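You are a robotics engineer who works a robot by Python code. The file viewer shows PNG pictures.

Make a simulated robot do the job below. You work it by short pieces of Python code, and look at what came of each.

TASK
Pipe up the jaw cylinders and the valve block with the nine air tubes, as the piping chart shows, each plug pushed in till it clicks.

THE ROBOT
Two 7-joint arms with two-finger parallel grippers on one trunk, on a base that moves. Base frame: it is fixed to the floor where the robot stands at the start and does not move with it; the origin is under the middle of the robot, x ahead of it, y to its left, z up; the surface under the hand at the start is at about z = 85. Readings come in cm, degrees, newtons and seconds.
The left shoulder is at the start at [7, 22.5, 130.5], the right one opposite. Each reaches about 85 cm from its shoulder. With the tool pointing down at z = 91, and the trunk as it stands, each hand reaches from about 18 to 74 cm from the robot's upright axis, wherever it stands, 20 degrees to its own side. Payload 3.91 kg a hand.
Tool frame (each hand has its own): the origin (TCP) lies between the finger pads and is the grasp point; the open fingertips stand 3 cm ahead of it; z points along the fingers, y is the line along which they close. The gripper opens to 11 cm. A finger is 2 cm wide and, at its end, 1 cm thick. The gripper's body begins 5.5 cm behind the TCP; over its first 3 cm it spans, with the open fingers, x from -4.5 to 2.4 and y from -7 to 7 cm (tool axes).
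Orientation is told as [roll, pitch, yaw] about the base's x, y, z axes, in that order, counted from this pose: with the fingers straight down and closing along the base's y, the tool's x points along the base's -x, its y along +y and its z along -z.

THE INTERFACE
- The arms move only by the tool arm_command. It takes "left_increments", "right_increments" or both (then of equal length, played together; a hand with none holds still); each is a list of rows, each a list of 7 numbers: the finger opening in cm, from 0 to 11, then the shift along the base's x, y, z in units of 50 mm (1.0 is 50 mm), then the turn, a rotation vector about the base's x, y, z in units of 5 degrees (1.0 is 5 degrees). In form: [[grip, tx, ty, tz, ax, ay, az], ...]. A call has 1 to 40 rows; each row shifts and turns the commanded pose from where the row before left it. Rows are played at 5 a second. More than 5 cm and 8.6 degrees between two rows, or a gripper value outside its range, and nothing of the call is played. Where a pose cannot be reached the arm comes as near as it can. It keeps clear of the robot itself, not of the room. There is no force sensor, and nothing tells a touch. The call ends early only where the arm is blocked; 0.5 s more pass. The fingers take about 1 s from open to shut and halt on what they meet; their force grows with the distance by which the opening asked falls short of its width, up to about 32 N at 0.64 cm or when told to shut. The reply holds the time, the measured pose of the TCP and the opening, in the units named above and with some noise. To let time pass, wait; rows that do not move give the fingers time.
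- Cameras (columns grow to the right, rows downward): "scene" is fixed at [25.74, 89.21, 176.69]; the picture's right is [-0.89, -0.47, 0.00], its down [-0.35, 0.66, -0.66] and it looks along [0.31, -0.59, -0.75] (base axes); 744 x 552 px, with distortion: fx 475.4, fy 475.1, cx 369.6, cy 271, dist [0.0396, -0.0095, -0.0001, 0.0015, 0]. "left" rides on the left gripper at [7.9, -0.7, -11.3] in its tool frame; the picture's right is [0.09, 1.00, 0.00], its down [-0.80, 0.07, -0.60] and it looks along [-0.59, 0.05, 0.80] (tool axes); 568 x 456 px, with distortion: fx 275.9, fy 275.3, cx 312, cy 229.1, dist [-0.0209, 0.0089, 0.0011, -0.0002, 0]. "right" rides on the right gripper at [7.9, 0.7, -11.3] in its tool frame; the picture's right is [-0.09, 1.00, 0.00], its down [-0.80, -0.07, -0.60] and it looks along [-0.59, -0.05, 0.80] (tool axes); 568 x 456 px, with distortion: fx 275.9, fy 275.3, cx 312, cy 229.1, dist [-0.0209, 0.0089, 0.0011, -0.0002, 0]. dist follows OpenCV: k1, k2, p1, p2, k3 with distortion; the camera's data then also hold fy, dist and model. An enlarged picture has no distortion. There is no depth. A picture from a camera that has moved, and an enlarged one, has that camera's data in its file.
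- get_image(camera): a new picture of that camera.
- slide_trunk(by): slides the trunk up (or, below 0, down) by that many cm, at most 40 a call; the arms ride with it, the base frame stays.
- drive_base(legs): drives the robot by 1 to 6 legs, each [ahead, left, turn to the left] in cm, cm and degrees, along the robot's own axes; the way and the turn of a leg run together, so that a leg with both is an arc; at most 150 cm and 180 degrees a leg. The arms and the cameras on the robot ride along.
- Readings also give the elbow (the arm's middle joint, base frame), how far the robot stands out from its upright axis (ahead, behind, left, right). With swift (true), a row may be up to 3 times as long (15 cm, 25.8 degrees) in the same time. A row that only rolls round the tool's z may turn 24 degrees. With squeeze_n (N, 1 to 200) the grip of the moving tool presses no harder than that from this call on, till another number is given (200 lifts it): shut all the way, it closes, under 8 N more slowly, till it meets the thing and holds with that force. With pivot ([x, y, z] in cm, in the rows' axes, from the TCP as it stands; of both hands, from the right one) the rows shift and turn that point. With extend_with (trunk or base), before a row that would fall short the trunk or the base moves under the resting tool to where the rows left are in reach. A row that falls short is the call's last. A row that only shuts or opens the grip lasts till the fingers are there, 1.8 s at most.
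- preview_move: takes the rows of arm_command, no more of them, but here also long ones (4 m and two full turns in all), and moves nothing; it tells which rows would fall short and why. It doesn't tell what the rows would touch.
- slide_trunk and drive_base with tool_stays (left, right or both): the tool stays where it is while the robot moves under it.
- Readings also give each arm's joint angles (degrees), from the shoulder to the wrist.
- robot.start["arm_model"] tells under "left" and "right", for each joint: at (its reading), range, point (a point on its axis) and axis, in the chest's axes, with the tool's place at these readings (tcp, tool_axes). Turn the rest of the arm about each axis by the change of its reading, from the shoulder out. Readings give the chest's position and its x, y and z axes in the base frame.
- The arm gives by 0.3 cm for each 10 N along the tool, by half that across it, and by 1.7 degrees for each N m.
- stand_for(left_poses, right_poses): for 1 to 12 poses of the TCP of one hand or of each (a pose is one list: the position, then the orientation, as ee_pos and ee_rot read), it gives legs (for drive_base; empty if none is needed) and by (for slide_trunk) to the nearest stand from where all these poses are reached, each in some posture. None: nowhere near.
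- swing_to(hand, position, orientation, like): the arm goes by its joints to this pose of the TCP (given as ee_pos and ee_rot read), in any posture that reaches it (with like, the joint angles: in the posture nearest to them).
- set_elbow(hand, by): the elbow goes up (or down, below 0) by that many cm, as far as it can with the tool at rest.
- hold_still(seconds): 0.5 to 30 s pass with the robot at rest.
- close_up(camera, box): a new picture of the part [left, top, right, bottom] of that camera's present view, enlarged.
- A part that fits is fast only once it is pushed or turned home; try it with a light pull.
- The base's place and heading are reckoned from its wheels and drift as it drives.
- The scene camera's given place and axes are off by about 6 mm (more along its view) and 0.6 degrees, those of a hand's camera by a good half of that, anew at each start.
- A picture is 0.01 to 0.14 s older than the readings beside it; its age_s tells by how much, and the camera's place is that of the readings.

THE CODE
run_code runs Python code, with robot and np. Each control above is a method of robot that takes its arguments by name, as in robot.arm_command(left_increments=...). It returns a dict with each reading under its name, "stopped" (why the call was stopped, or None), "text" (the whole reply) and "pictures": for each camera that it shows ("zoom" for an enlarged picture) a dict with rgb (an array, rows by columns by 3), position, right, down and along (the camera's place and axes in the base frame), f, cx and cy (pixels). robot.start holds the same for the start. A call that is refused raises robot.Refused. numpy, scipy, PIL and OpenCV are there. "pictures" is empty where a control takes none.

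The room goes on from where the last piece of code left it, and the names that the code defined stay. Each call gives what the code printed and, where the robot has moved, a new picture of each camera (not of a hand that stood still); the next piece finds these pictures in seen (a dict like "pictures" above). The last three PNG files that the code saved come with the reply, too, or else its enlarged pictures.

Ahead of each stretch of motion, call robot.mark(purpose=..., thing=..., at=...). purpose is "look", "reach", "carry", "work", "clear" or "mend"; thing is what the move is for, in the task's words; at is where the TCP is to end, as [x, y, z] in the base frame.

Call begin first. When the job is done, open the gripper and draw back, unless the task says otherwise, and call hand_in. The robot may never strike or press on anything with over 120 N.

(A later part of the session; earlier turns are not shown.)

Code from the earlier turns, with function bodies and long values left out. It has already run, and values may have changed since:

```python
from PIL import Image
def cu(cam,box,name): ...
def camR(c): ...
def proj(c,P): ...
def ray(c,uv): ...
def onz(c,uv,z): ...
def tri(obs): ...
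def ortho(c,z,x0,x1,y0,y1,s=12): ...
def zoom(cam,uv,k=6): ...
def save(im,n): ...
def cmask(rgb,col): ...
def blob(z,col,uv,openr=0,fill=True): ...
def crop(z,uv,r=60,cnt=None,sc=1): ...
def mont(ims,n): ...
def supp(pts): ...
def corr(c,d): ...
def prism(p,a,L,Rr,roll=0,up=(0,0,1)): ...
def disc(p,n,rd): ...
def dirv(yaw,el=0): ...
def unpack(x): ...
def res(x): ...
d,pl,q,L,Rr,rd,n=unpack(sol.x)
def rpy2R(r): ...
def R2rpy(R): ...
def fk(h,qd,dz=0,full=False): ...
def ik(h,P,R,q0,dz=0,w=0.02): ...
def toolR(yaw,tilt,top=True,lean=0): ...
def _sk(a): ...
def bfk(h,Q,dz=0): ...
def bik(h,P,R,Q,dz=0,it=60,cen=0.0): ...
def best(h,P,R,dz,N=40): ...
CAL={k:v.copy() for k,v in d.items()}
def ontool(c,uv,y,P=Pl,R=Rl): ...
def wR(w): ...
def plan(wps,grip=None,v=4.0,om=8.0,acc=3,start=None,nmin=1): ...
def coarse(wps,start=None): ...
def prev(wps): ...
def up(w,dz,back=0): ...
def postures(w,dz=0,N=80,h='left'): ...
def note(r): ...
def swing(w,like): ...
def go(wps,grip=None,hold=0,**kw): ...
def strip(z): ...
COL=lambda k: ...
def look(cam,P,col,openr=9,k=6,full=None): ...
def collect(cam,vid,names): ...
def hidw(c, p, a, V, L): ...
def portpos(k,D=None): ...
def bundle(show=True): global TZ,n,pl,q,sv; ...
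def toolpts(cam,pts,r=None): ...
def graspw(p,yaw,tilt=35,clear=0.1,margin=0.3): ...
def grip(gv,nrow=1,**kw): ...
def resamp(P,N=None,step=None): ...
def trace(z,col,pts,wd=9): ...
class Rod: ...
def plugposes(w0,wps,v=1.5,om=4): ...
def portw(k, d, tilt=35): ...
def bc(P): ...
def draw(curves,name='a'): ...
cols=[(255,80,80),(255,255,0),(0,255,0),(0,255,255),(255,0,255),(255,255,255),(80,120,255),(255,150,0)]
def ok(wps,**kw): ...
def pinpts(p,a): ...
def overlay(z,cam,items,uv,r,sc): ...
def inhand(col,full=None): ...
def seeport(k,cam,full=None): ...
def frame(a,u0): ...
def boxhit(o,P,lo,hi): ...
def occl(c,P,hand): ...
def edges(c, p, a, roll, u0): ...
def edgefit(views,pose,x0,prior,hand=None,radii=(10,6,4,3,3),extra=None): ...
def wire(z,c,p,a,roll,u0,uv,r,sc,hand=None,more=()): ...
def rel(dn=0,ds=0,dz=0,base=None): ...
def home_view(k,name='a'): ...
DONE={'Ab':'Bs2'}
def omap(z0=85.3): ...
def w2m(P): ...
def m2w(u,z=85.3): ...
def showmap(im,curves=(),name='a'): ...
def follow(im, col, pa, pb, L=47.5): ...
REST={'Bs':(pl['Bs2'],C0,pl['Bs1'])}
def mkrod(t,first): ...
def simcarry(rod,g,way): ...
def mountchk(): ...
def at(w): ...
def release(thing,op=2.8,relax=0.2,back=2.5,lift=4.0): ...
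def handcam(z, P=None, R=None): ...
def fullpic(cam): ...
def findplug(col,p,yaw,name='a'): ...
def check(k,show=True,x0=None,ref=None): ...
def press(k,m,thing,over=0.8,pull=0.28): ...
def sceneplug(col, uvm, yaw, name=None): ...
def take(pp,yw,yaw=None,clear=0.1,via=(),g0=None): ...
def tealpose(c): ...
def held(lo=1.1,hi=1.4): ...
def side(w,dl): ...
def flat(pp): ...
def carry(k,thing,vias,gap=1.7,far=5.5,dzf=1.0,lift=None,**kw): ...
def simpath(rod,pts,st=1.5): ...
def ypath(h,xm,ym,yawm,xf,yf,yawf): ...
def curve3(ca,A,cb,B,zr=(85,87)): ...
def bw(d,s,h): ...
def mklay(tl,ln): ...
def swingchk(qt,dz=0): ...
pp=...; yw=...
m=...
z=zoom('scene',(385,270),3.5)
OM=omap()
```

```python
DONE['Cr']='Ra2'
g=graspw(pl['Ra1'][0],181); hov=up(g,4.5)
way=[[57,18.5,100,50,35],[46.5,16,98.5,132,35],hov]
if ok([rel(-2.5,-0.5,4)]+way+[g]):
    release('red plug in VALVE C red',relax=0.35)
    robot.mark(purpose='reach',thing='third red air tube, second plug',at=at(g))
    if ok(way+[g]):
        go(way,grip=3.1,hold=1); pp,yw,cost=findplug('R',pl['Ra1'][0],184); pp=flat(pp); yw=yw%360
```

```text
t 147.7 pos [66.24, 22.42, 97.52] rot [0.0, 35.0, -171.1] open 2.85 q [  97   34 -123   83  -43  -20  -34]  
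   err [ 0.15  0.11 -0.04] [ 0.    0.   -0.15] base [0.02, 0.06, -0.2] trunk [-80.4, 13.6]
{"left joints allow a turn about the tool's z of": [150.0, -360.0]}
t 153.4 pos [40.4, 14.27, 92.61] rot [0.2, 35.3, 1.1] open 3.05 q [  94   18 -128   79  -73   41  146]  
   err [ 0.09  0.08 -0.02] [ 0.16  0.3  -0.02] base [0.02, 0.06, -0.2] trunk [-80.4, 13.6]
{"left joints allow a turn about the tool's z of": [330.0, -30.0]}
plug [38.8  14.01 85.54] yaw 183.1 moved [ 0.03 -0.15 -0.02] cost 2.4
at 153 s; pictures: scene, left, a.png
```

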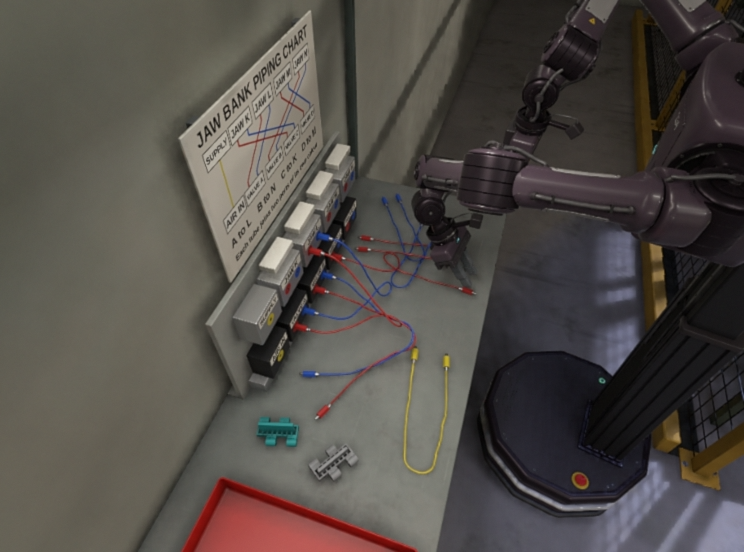

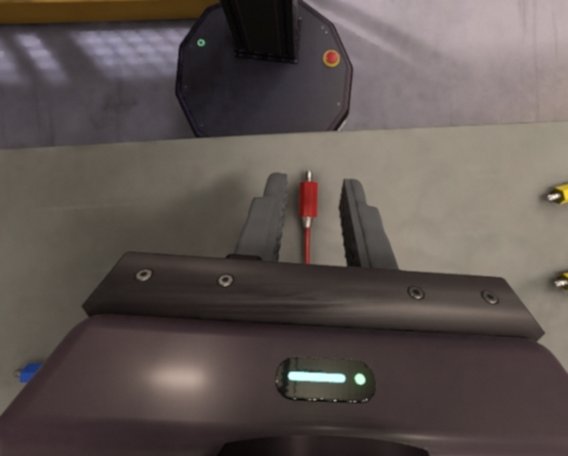

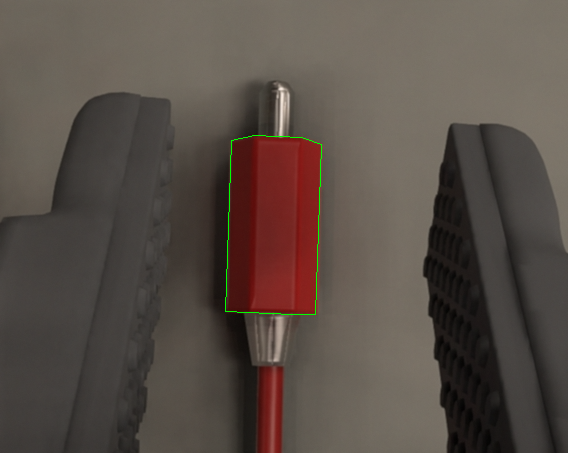

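```python
g=take(pp,yw,yaw=182)
if held():
    m=carry('Kr','third red air tube, second plug to JAW K red',[[41.5,24,96,135,35],[47,33,105,80,35],[54.5,41.5,108,28,35]],gap=1.8,far=5,dzf=0.5,lift=up(g,2.5))
    z=zoom('scene',(365,295),3.0); save(z['rgb'],'b')
```

```text
t 155.3 pos [40.39, 14.31, 88.19] rot [0.3, 34.9, 2.2] open 1.29 q [  89   15 -131   73  -69   40  146]  
   err [-0.    0.24  0.06] [ 0.25 -0.09  0.03] base [0.02, 0.06, -0.2] trunk [-80.4, 13.6]
{"left joints allow a turn about the tool's z of": [330.0, -30.0]}
t 161.2 pos [63.38, 44.54, 106.56] rot [-0.1, 35.0, -170.7] open 1.29 q [ 110   64 -123   85  -45   -8  -61]  
   err [0.01 0.23 0.07] [0.08 0.01 0.31] base [0.02, 0.06, -0.2] trunk [-80.4, 13.6]
{"left joints allow a turn about the tool's z of": [120.0, -240.0]}
hand shift [0.07 0.24] scene port px [0.1 0.4]
in hand [fwd,left,up,yaw,pitch,roll] [ 0.12 -0.06 -0.11  0.7   1.66  1.48] alts [(-0.04, -35), (-0.04, -37), (0.35, -25), (-0.04, -36)]
tip-port [n,s,z] [-0.71  0.21 -0.09] shoulder gap 1.61 axis yaw,el 0.7 1.7
at 161 s; pictures: scene, left, a.png, b.png
```

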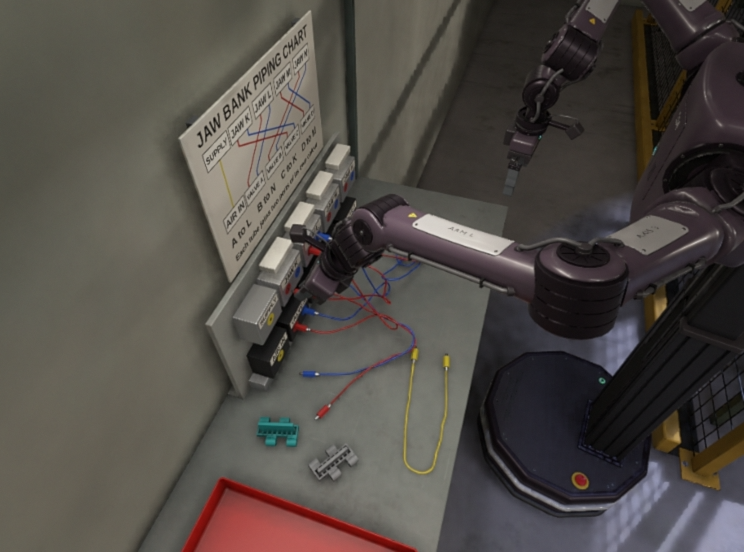

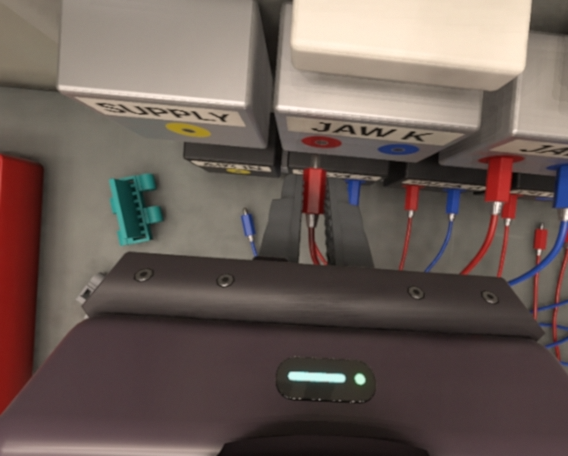

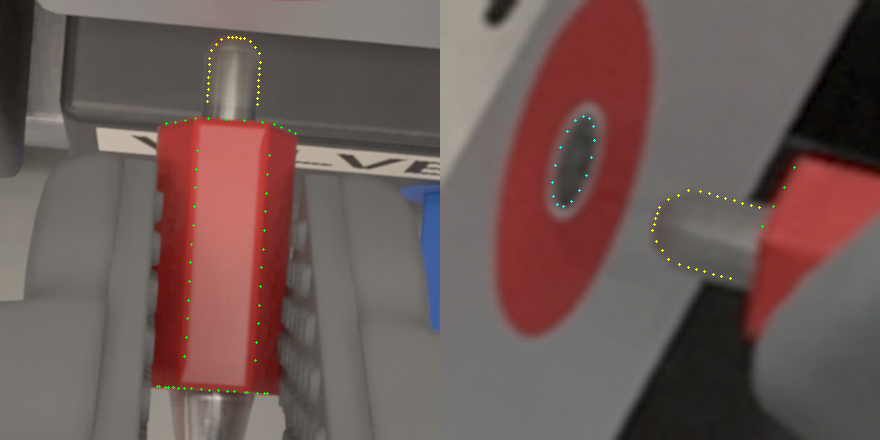

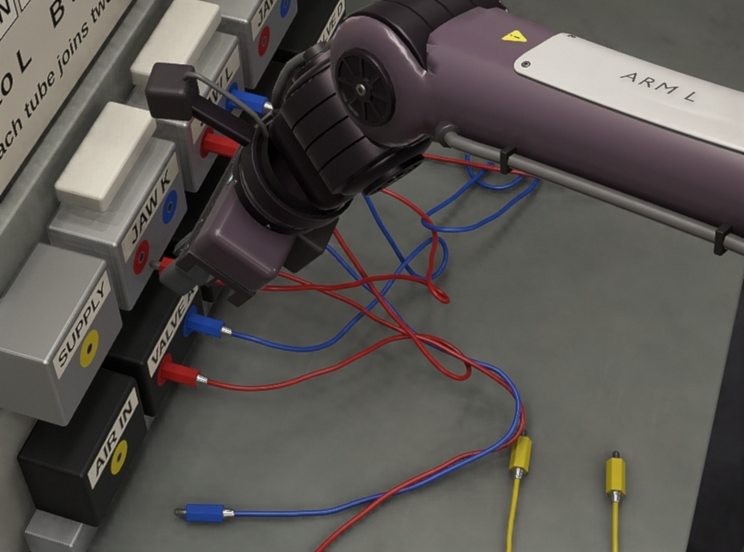

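```python
press('Kr',m,'red plug into JAW K red',over=0.85,pull=0.22)
g=graspw(*pl['Bb1']); print(g)
out=rel(-2.3,0,4)
for k,yaw in (('Bb1',-45),('Bb1',-35)):
    g=graspw(pl[k][0],yaw); print(k,yaw,ok([out,[57,25,111,-5,35],[63,2,102,-35,35],up(g,4.5),g]))
```

```text
t 163.1 pos [65.17, 44.52, 106.61] rot [0.2, 33.8, -171.1] open 1.29 q [ 108   59 -122   78  -46   -3  -62]  
   err [-0.66  0.04  0.03] [-0.35  1.16 -0.26] base [0.0, 0.05, -0.2] trunk [-80.4, 13.6]
{"left joints allow a turn about the tool's z of": [120.0, -250.0]}
lag under push 0.65 chest x -0.03
t 164.3 pos [65.08, 44.57, 106.59] rot [0.2, 34.7, -171.0] open 1.29 q [ 109   62 -122   80  -45   -5  -62]  
   err [0.3  0.25 0.01] [-0.21  0.27 -0.16] base [0.05, 0.07, -0.2] trunk [-80.4, 13.6]
{"left joints allow a turn about the tool's z of": [120.0, -250.0]}
lag under pull -0.34 chest x 0.64
[ 70.562  -5.46   88.131 -48.27   35.   ]
Bb1 -45 True
Bb1 -35 True
at 164 s; pictures: scene, left, a.png
```

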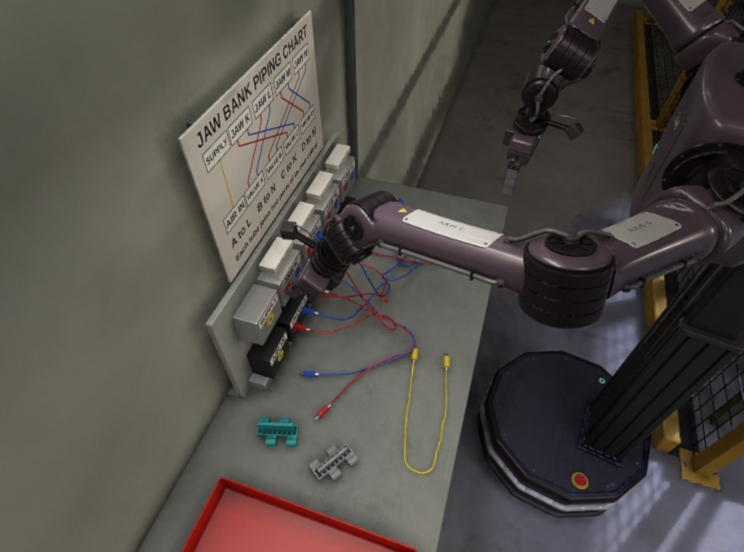

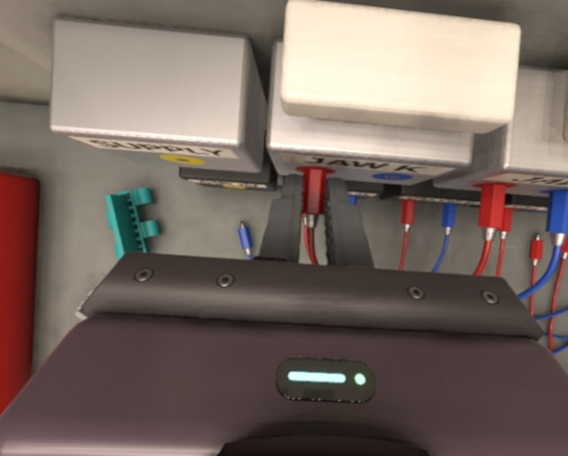

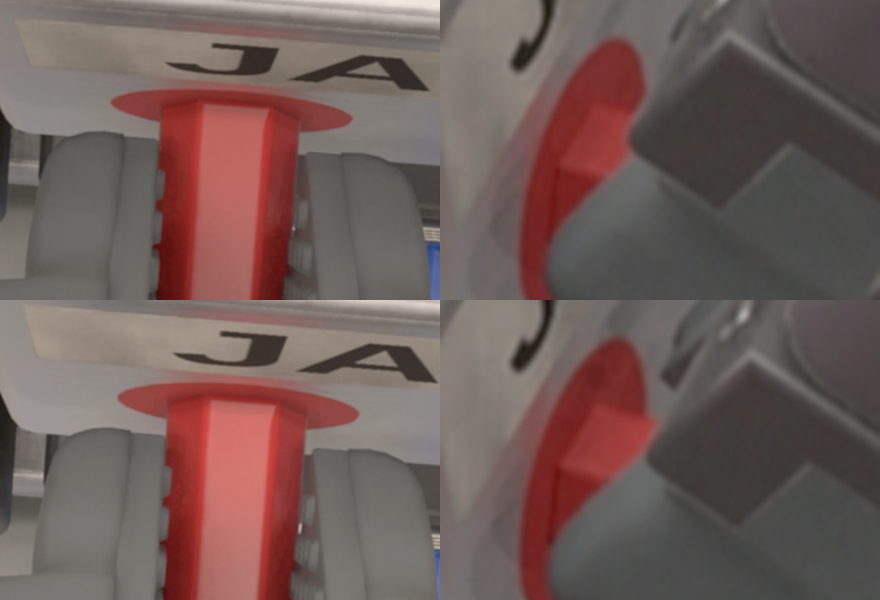

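```python
DONE['Kr']='Ra1'
cs=corr(fullpic('scene'),CAL['scene']); print('pillar foot',bc(onz(cs,(358,178),85)))
pl['Bb1']=sceneplug('B',pl['Bb1'][0],-48) if False else pl['Bb1']
release('red plug in JAW K red',relax=0.3,back=2.3)
g=graspw(pl['Bb1'][0],-43); robot.mark(purpose='reach',thing='third blue air tube, first plug',at=at(g))
way=[[58,25,110.5,-8,35],[64.5,2,101,-38,35],up(g,4.5,0.5)]
if ok(way+[g]):
    go(way,grip=3.1,hold=1); pp,yw,cost=findplug('B',*pl['Bb1']); pp=flat(pp)
```

```text
pillar foot [[  6.687 -26.279   0.   ]]
t 166.7 pos [62.85, 44.25, 110.61] rot [0.2, 34.7, -170.9] open 2.86 q [ 114   66 -120   87  -52   -7  -61]  
   err [0.05 0.25 0.03] [-0.21  0.27 -0.06] base [0.02, 0.06, -0.2] trunk [-80.4, 13.6]
{"left joints allow a turn about the tool's z of": [120.0, -240.0]}
t 170.8 pos [70.2, -5.17, 92.72] rot [0.3, 35.0, 137.4] open 3.17 q [  83   -2 -120   41  -28   10  -75]  
   err [0.11 0.05 0.09] [-0.18  0.17  0.23] base [0.02, 0.06, -0.2] trunk [-80.4, 13.6]
{"left joints allow a turn about the tool's z of": [120.0, -310.0]}
plug [70.88 -5.76 85.41] yaw -54.2 moved [-0.71  0.84 -0.15] cost 2.8
at 171 s; pictures: scene, left, a.png
```

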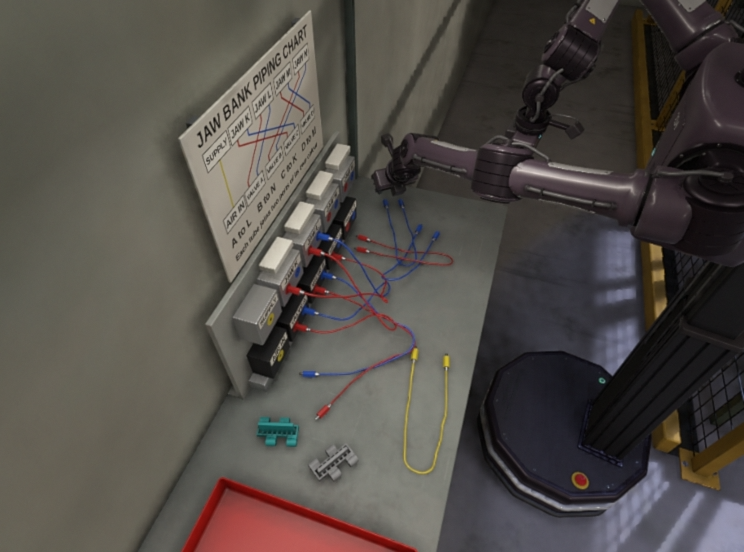

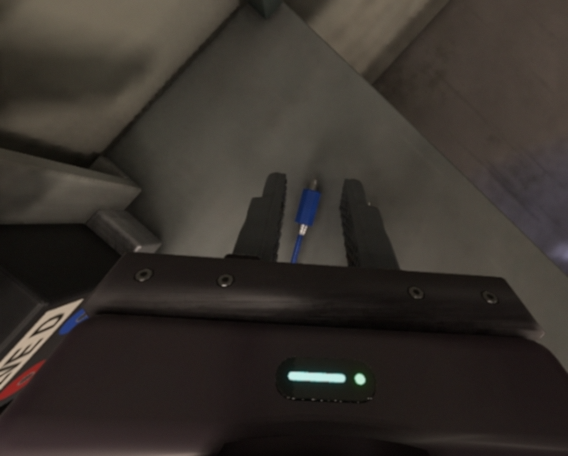

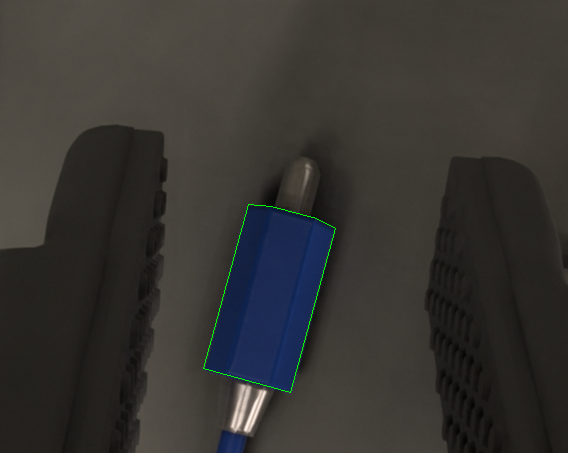

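```python
OM=omap(); showmap(OM,name='b')
z=zoom('scene',(392,258),6); save(z['rgb'],'c')
g=take(pp,yw,yaw=-47)
```

```text
t 173.5 pos [70.03, -4.44, 88.22] rot [0.0, 35.2, 133.1] open 1.23 q [  76   -4 -124   32  -23   16  -80]  
   err [0.2  0.12 0.09] [-0.15 -0.14  0.1 ] base [0.02, 0.06, -0.2] trunk [-80.4, 13.6]
{"left joints allow a turn about the tool's z of": [110.0, -330.0]}
at 174 s; pictures: scene, left, b.png, c.png, a.png
```

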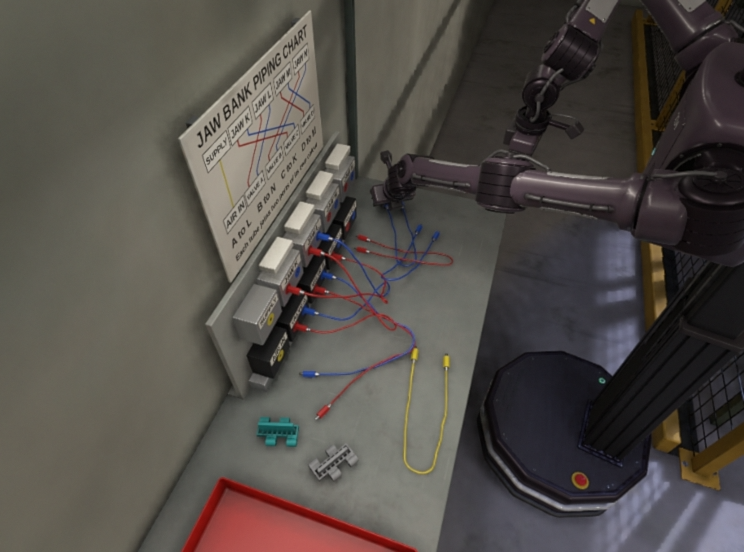

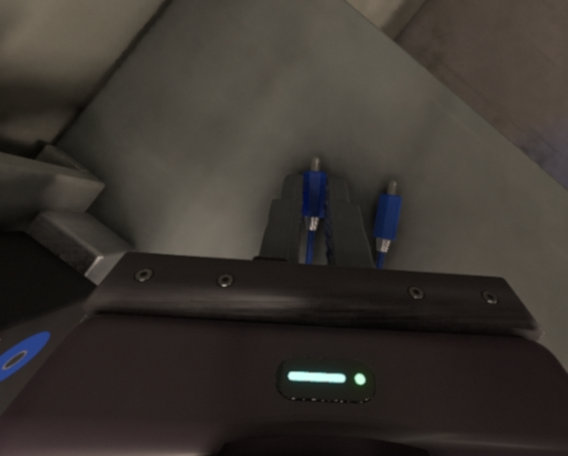

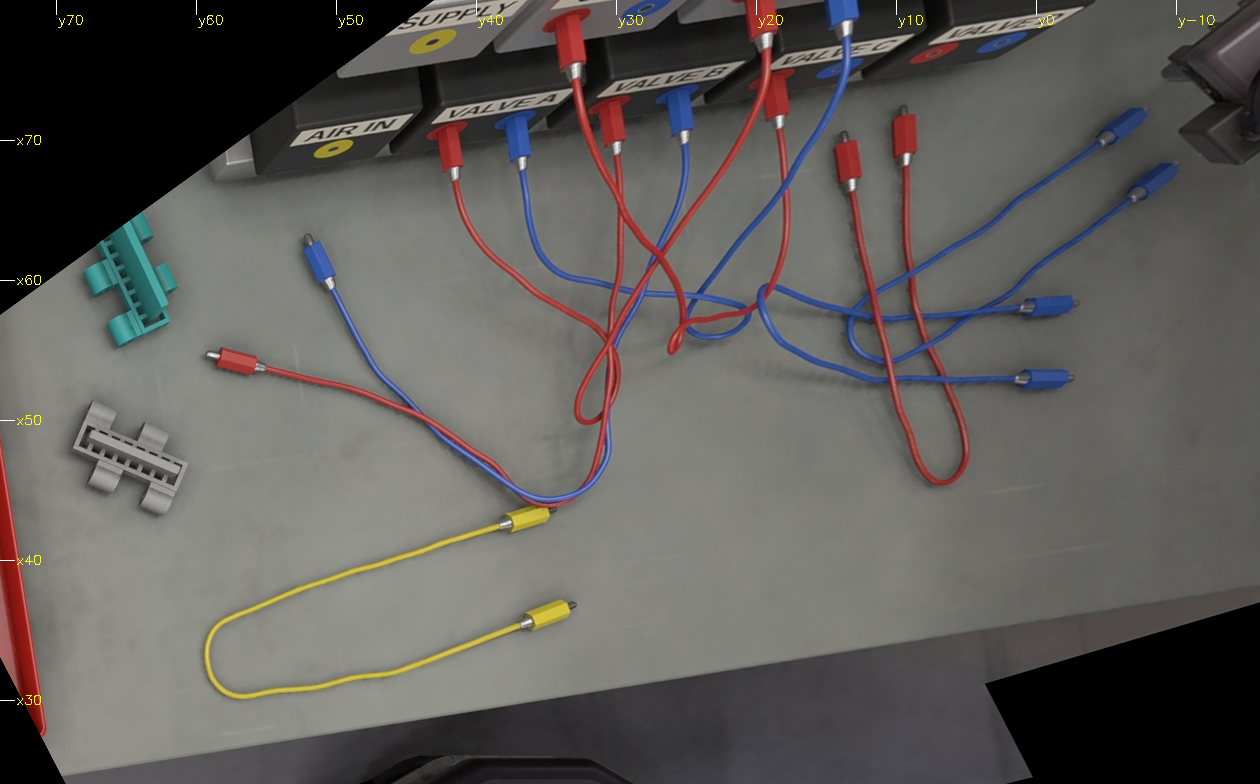

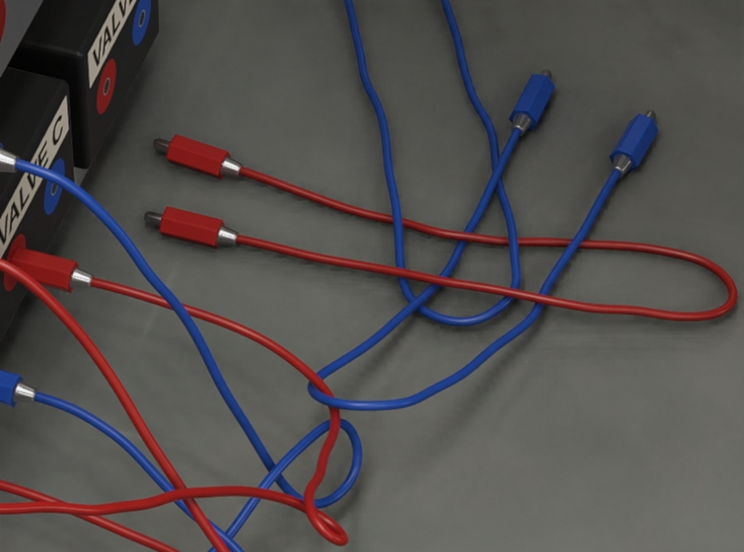

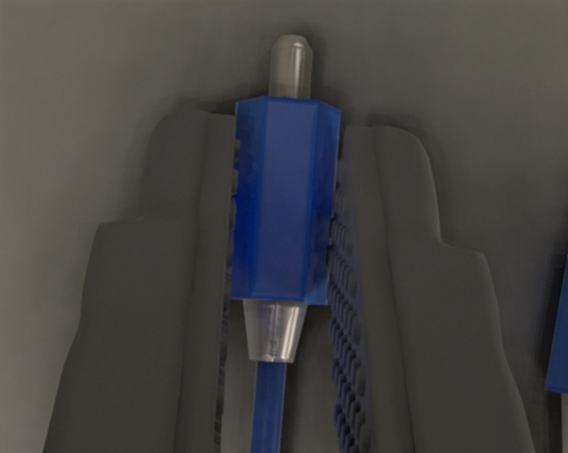

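```python
pl['Bb1']=(pp,yw); pl['Bb2']=(np.array([67.2,-8.4,85.56]),-52.)
REST['Bb']=(pl['Bb1'],follow(OM,'B',pl['Bb1'],pl['Bb2']),pl['Bb2']); cur=[(REST['Bb'][1],(255,255,255))]
for v_,c in zip([[[68,-5,106,-35,35],[63,8,103,-5,35]],[[68,-6,112,-35,35],[63,8,106,-5,35]],[[66,-1,97,-30,35],[63,10,97,0,35]]],cols):
    r1=simcarry(mkrod('Bb',0),g,[up(g,4),v_[0]]); cur.append((r1.X.copy(),tuple(int(x*.6) for x in c)))
    r_=simcarry(mkrod('Bb',0),g,[up(g,4)]+v_+[up(portw('Cb',5),1),portw('Cb',0)]); print(v_,r_.free(),r1.X[15]); cur.append((r_.X.copy(),c))
showmap(OM,cur,'b')
```

```text
[[68, -5, 106, -35, 35], [63, 8, 103, -5, 35]] (array([67.2, -8.5, 85.5]), -56, 3) [58.76  11.23  88.726]
[[68, -6, 112, -35, 35], [63, 8, 106, -5, 35]] (array([66.6, -8.7, 85.4]), -60, 3) [57.6    8.879 93.582]
[[66, -1, 97, -30, 35], [63, 10, 97, 0, 35]] (array([66.6, -7.6, 85.5]), -57, 3) [54.083 11.5   85.158]
at 174 s; pictures: b.png
```

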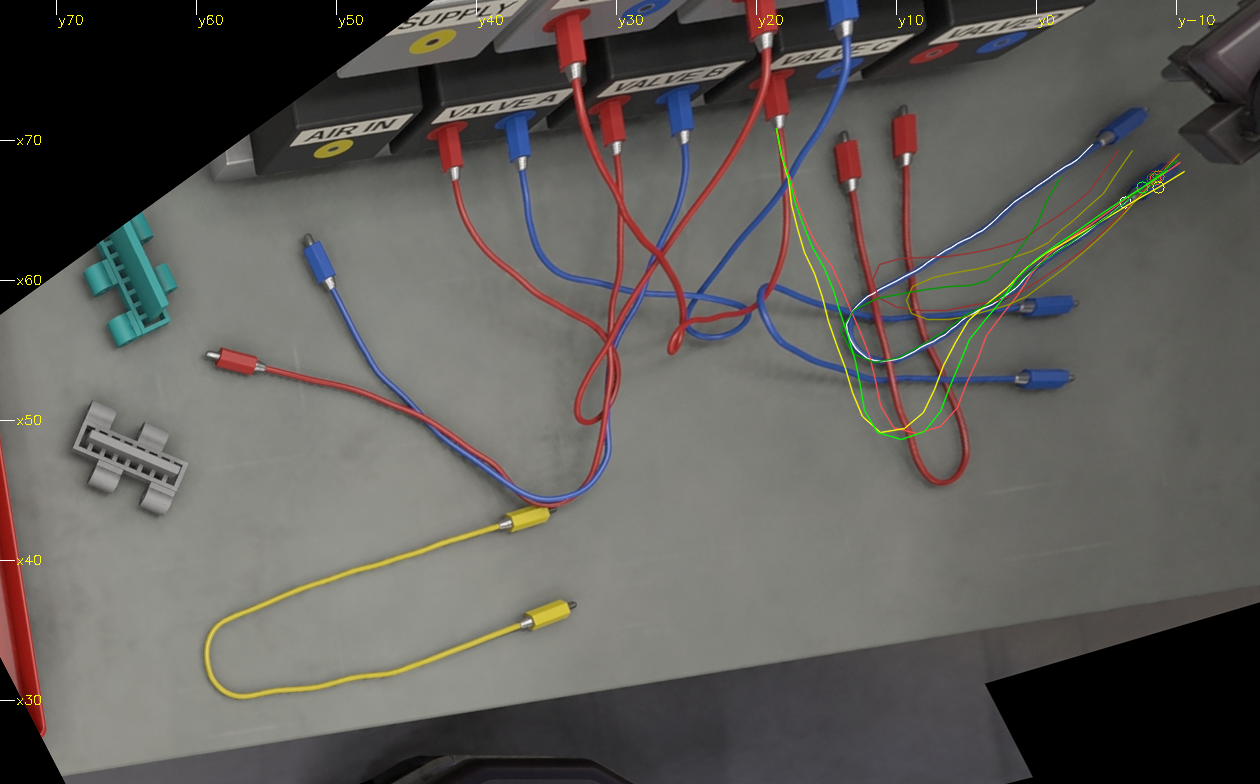

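```python
robot.mark(purpose='carry',thing='third blue air tube, first plug to VALVE C blue',at=at(portw('Cb',0)))
way=[[69,-6,92,-47,35],[67,-11,101,-45,35],[66,-8,112,-35,35]]
if ok(way):
    go(way,v=3.2); z=zoom('scene',(400,245),5); save(z['rgb'],'a')
```

```text
t 176.7 pos [66.2, -7.73, 111.94] rot [-0.2, 35.0, 144.6] open 1.23 q [ 105    6 -109   68  -48    2  -57]  
   err [ 0.2   0.27 -0.06] [ 0.13 -0.09 -0.29] base [0.02, 0.06, -0.2] trunk [-80.4, 13.6]
{"left joints allow a turn about the tool's z of": [140.0, -310.0]}
at 177 s; pictures: scene, left, a.png
```

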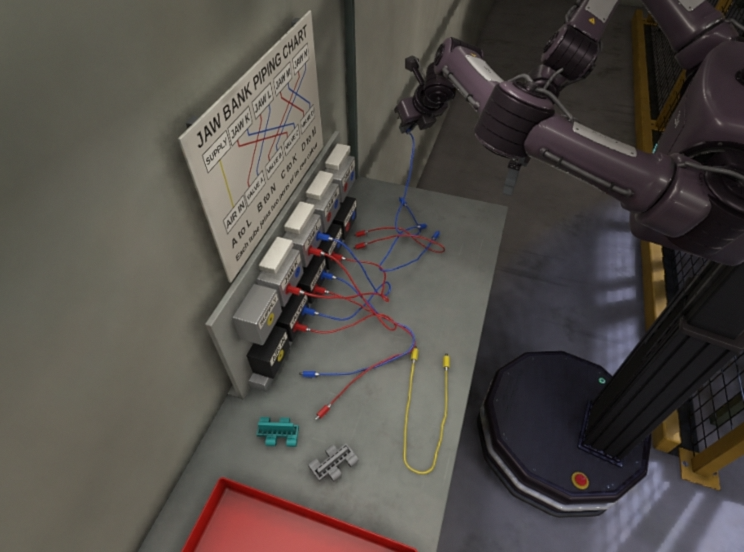

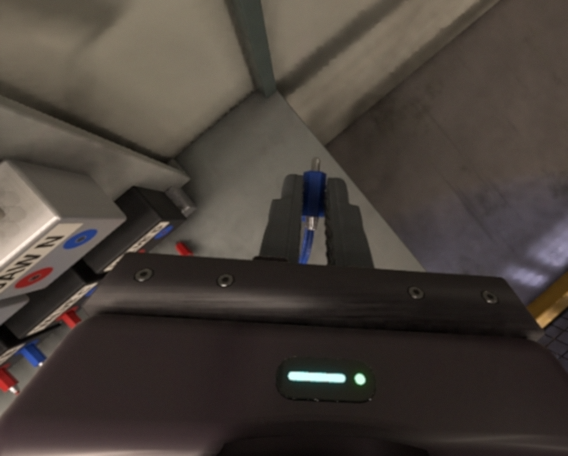

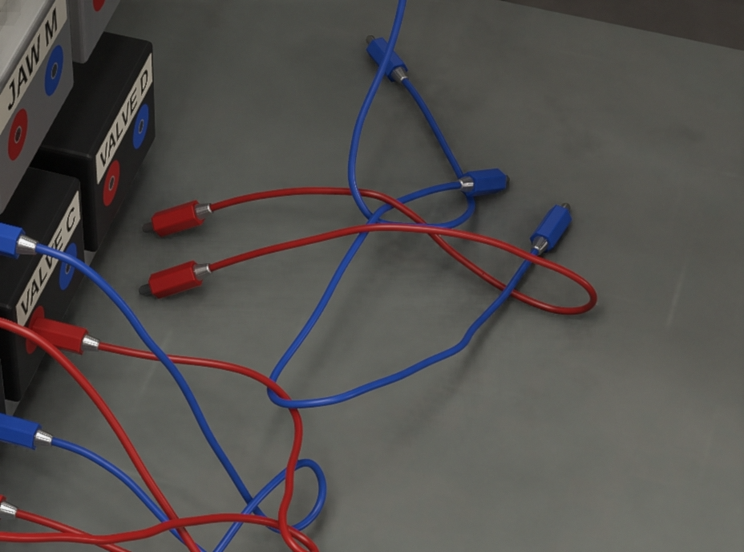

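```python
z=zoom('right',(340,215),2.6); save(z['rgb'],'a')
z=zoom('scene',(415,232),6); save(crop(z,(372,276),170,None,2.5),'b')
```

```text
at 177 s; pictures: a.png, b.png
```

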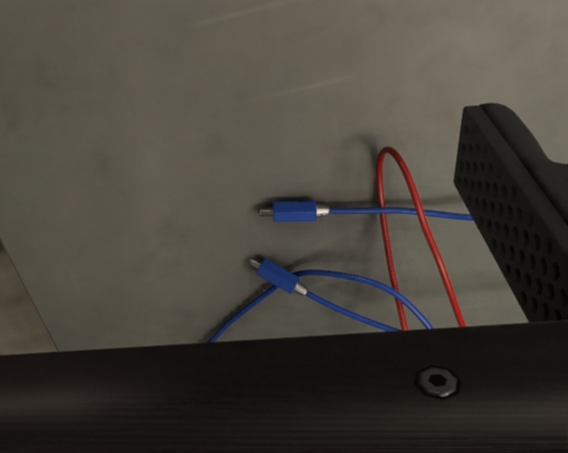

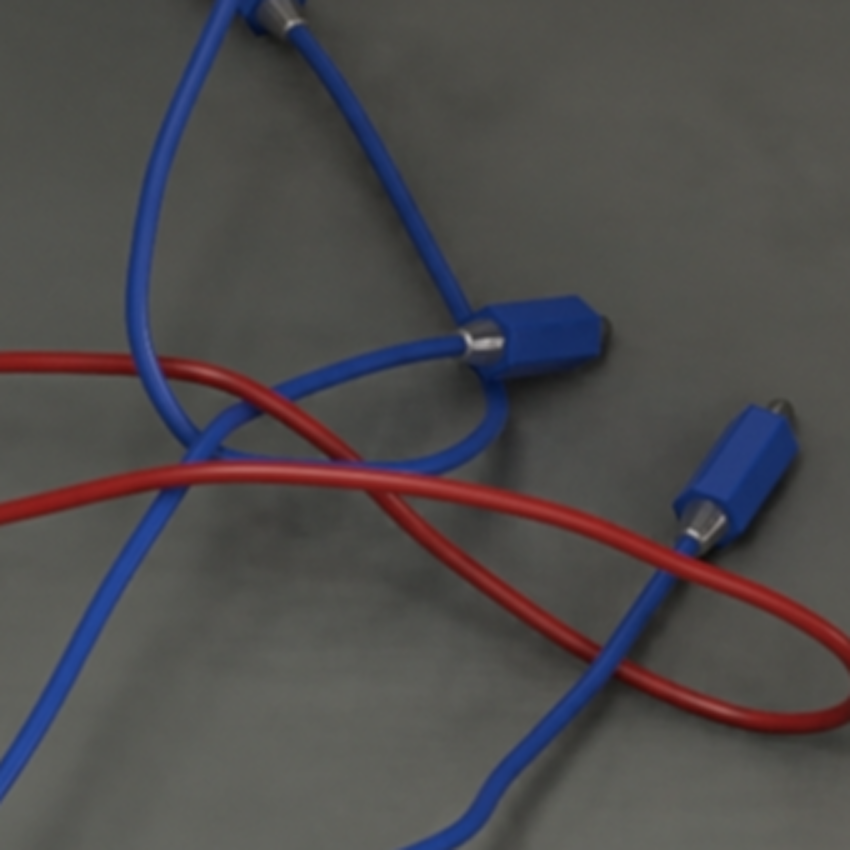

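```python
m=carry('Cb','third blue air tube, first plug to VALVE C blue',[[64.5,8,97.5,-5,35]],gap=1.7,far=4.5,dzf=0.8,lift=[65.5,-2,102,-25,35],v=3.2)
OM=omap(); showmap(OM,name='b')
```

```text
t 180.7 pos [67.8, 18.19, 93.53] rot [0.2, 34.9, -171.0] open 1.23 q [  88   27 -117   73  -43  -22  -36]  
   err [0.14 0.19 0.06] [-0.18  0.07 -0.16] base [0.02, 0.06, -0.2] trunk [-80.0, 14.0]
{"left joints allow a turn about the tool's z of": [150.0, -360.0]}
hand shift [0.17 0.14] scene port px [-69.9 -33.2]
in hand [fwd,left,up,yaw,pitch,roll] [-0.05 -0.04 -0.02  0.09  1.38  3.81] alts [(0.1, -35), (0.03, -37), (0.12, -35), (0.12, -34)]
tip-port [n,s,z] [-0.68  0.11 -0.02] shoulder gap 1.58 axis yaw,el 0.1 1.4
at 181 s; pictures: scene, left, a.png, b.png
```

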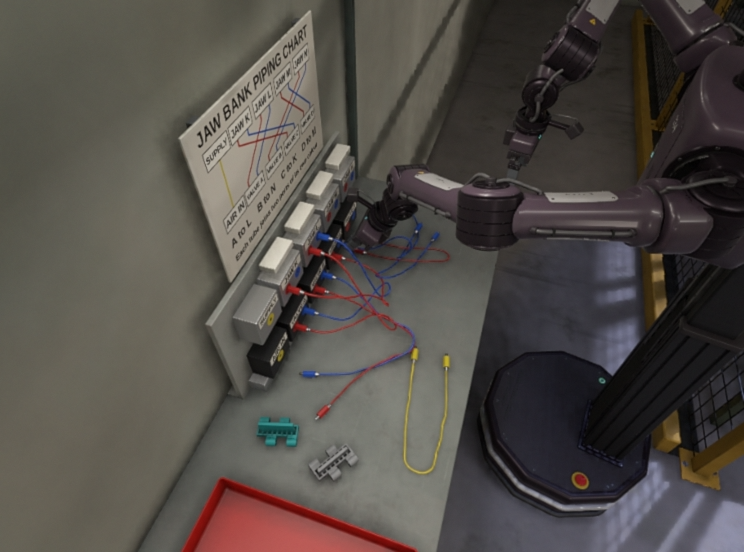

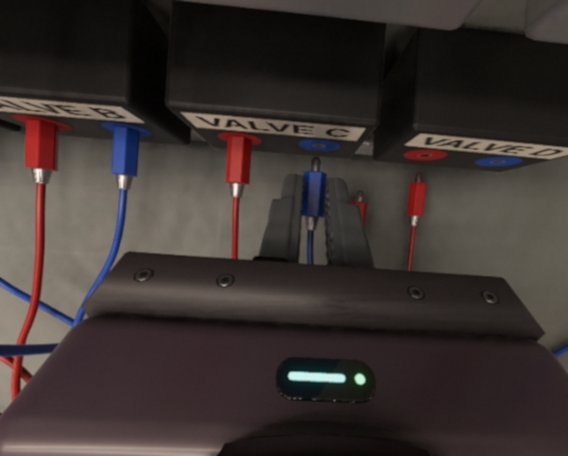

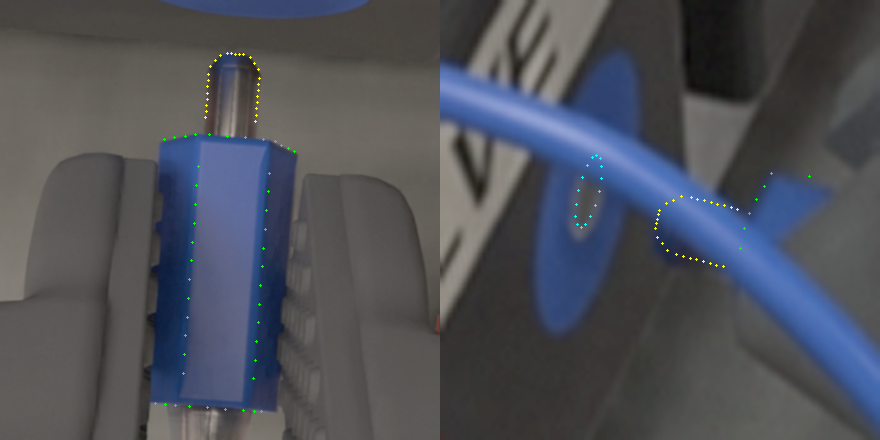

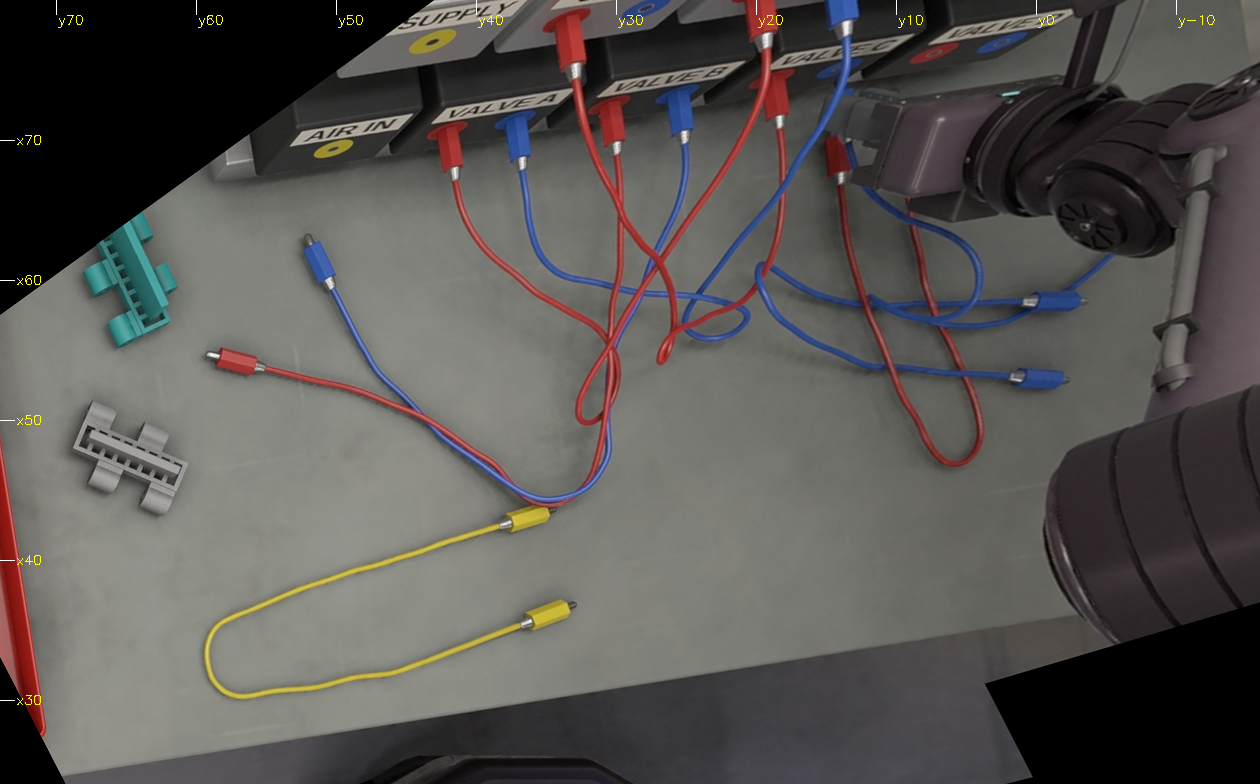

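```python
m['e'][2]=-0.04
press('Cb',m,'blue plug into VALVE C blue',over=0.85,pull=0.22)
z=zoom('scene',(400,245),6); save(z['rgb'],'b')
```

```text
t 182.6 pos [69.48, 18.3, 93.59] rot [-0.1, 33.9, -171.2] open 1.23 q [  88   24 -116   65  -44  -18  -39]  
   err [-0.6   0.03  0.08] [-0.09  1.1  -0.19] base [0.0, 0.06, -0.2] trunk [-80.0, 14.0]
{"left joints allow a turn about the tool's z of": [150.0, -360.0]}
lag under push 0.58 chest x 0.17
t 183.5 pos [69.37, 18.35, 93.55] rot [0.1, 35.0, -171.0] open 1.23 q [  88   25 -116   68  -43  -21  -38]  
   err [0.35 0.25 0.04] [-0.08 -0.01 -0.11] base [0.05, 0.06, -0.2] trunk [-80.0, 14.0]
{"left joints allow a turn about the tool's z of": [150.0, -360.0]}
lag under pull -0.39 chest x 0.74
at 184 s; pictures: scene, left, a.png, b.png
```

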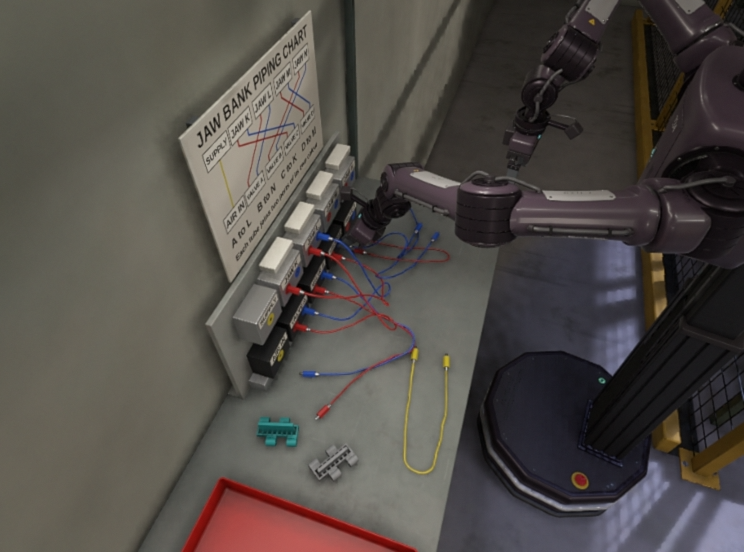

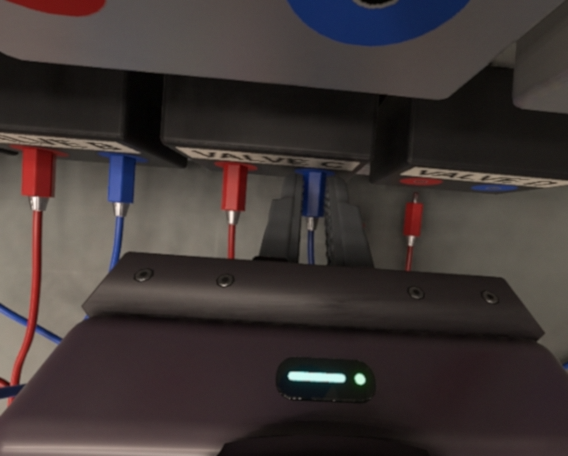

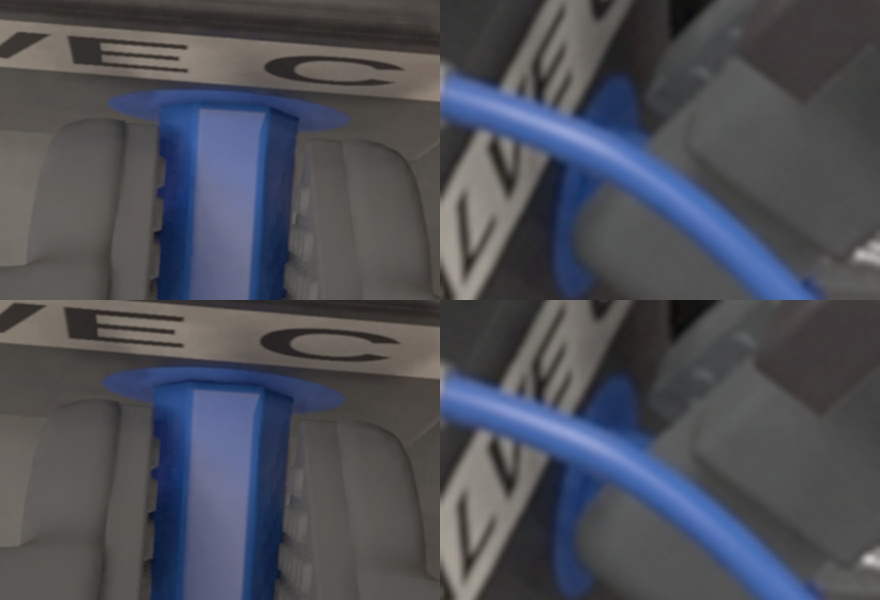

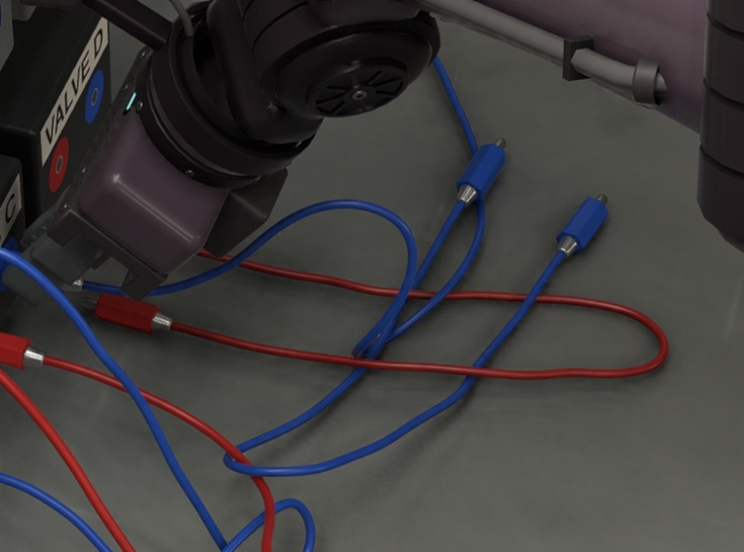

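```python
DONE['Cb']='Bb1'
release('blue plug in VALVE C blue',op=2.7,relax=0.35,back=2.0,lift=3.0)
pl['Rb1']=(np.array([68.7,14.2,85.56]),12.)
g=graspw(*pl['Rb1']); robot.mark(purpose='reach',thing='fourth red air tube, first plug',at=at(g))
hov=side(up(g,7,1.0),-0.5)
go([hov],hold=1,v=2.5,acc=2)
pp,yw,cost=findplug('R',*pl['Rb1']); pp=flat(pp); print(bc(pp))
z=zoom('left',(312,190),2.5); save(z['rgb'],'b')
```

```text
t 185.4 pos [67.61, 17.92, 96.44] rot [0.2, 35.0, -171.0] open 2.66 q [  93   28 -116   76  -47  -22  -34]  
   err [ 0.22  0.08 -0.07] [-0.16 -0.03 -0.16] base [0.02, 0.06, -0.2] trunk [-80.0, 14.0]
{"left joints allow a turn about the tool's z of": [160.0, -360.0]}
t 186.5 pos [66.51, 13.32, 95.06] rot [0.2, 35.2, -167.8] open 2.66 q [  90   21 -114   74  -51  -26  -26]  
   err [ 0.19  0.14 -0.07] [-0.12 -0.23  0.08] base [0.02, 0.06, -0.2] trunk [-80.0, 14.0]
{"left joints allow a turn about the tool's z of": [170.0, -360.0]}
plug [68.61 14.36 85.59] yaw 5.7 moved [-0.09  0.16  0.03] cost 2.2
[[-4.163  3.407  0.56 ]]
at 186 s; pictures: scene, left, a.png, b.png
```

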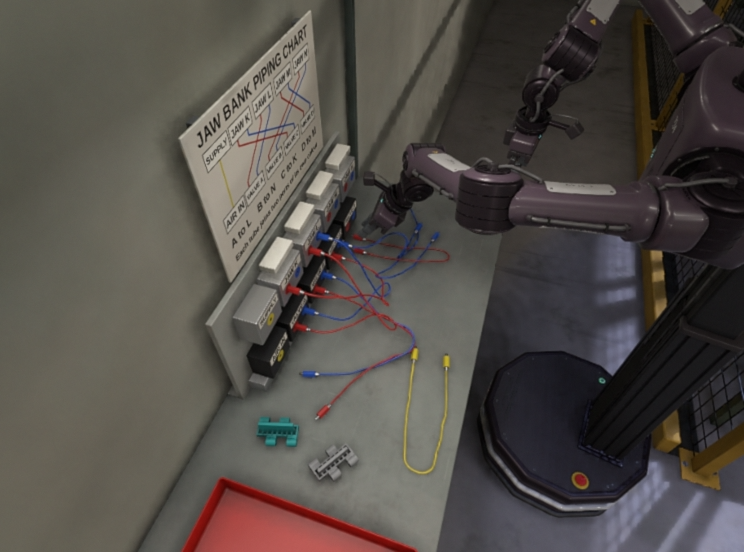

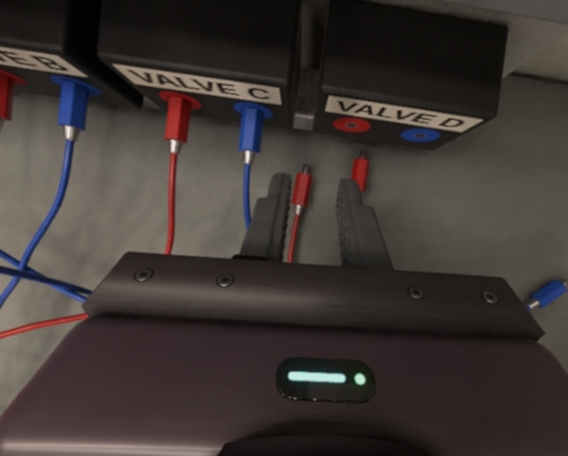

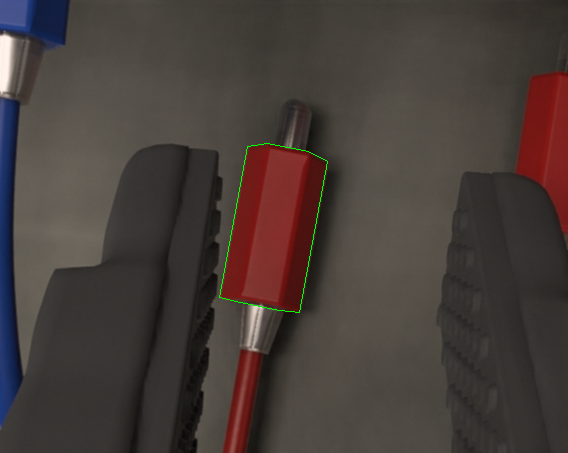

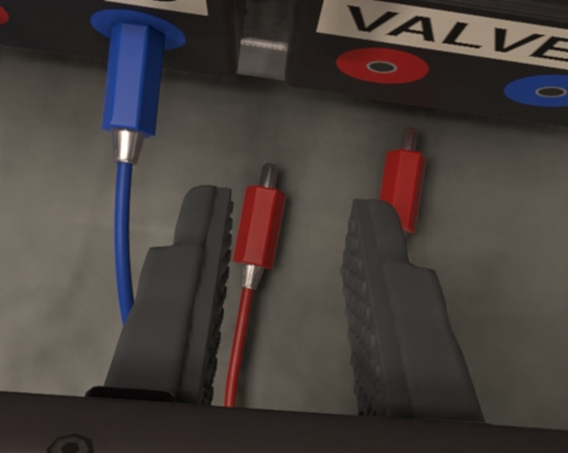

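```python
g=take(pp,yw,yaw=8,via=[lambda g:side(up(g,3.2,0.5),-0.3),lambda g:up(g,1.3)])
Image.open('a.png').save('c.png')
if held():
    m=carry('Mr','fourth red air tube, first plug to JAW M red',[[64,15,100,9,35]],gap=1.8,far=4.5,dzf=-0.3,lift=side(up(g,4,1.0),-0.4),v=3.2)
    z=zoom('scene',(385,245),4.5); save(z['rgb'],'b')
```

```text
t 188.7 pos [67.24, 14.3, 88.23] rot [0.1, 34.9, -171.9] open 1.25 q [  82   19 -118   66  -39  -24  -35]  
   err [0.2  0.15 0.1 ] [-0.1   0.09  0.04] base [0.02, 0.06, -0.2] trunk [-80.0, 14.0]
{"left joints allow a turn about the tool's z of": [160.0, -350.0]}
t 191.7 pos [66.82, 22.71, 106.39] rot [0.3, 35.0, -170.9] open 1.25 q [ 103   38 -113   85  -56  -17  -36]  
   err [-0.01  0.17 -0.1 ] [-0.24 -0.04 -0.12] base [0.02, 0.06, -0.2] trunk [-80.0, 14.0]
{"left joints allow a turn about the tool's z of": [150.0, -360.0]}
hand shift [0.17 0.22] scene port px [-0.1  1.1]
in hand [fwd,left,up,yaw,pitch,roll] [ 0.04 -0.06  0.02  0.1   1.36  0.23] alts [(0.08, -36), (-0.3, -32), (0.08, -38), (0.08, -36)]
tip-port [n,s,z] [-0.7   0.17  0.03] shoulder gap 1.6 axis yaw,el 0.1 1.4
at 192 s; pictures: scene, left, c.png, a.png, b.png
```

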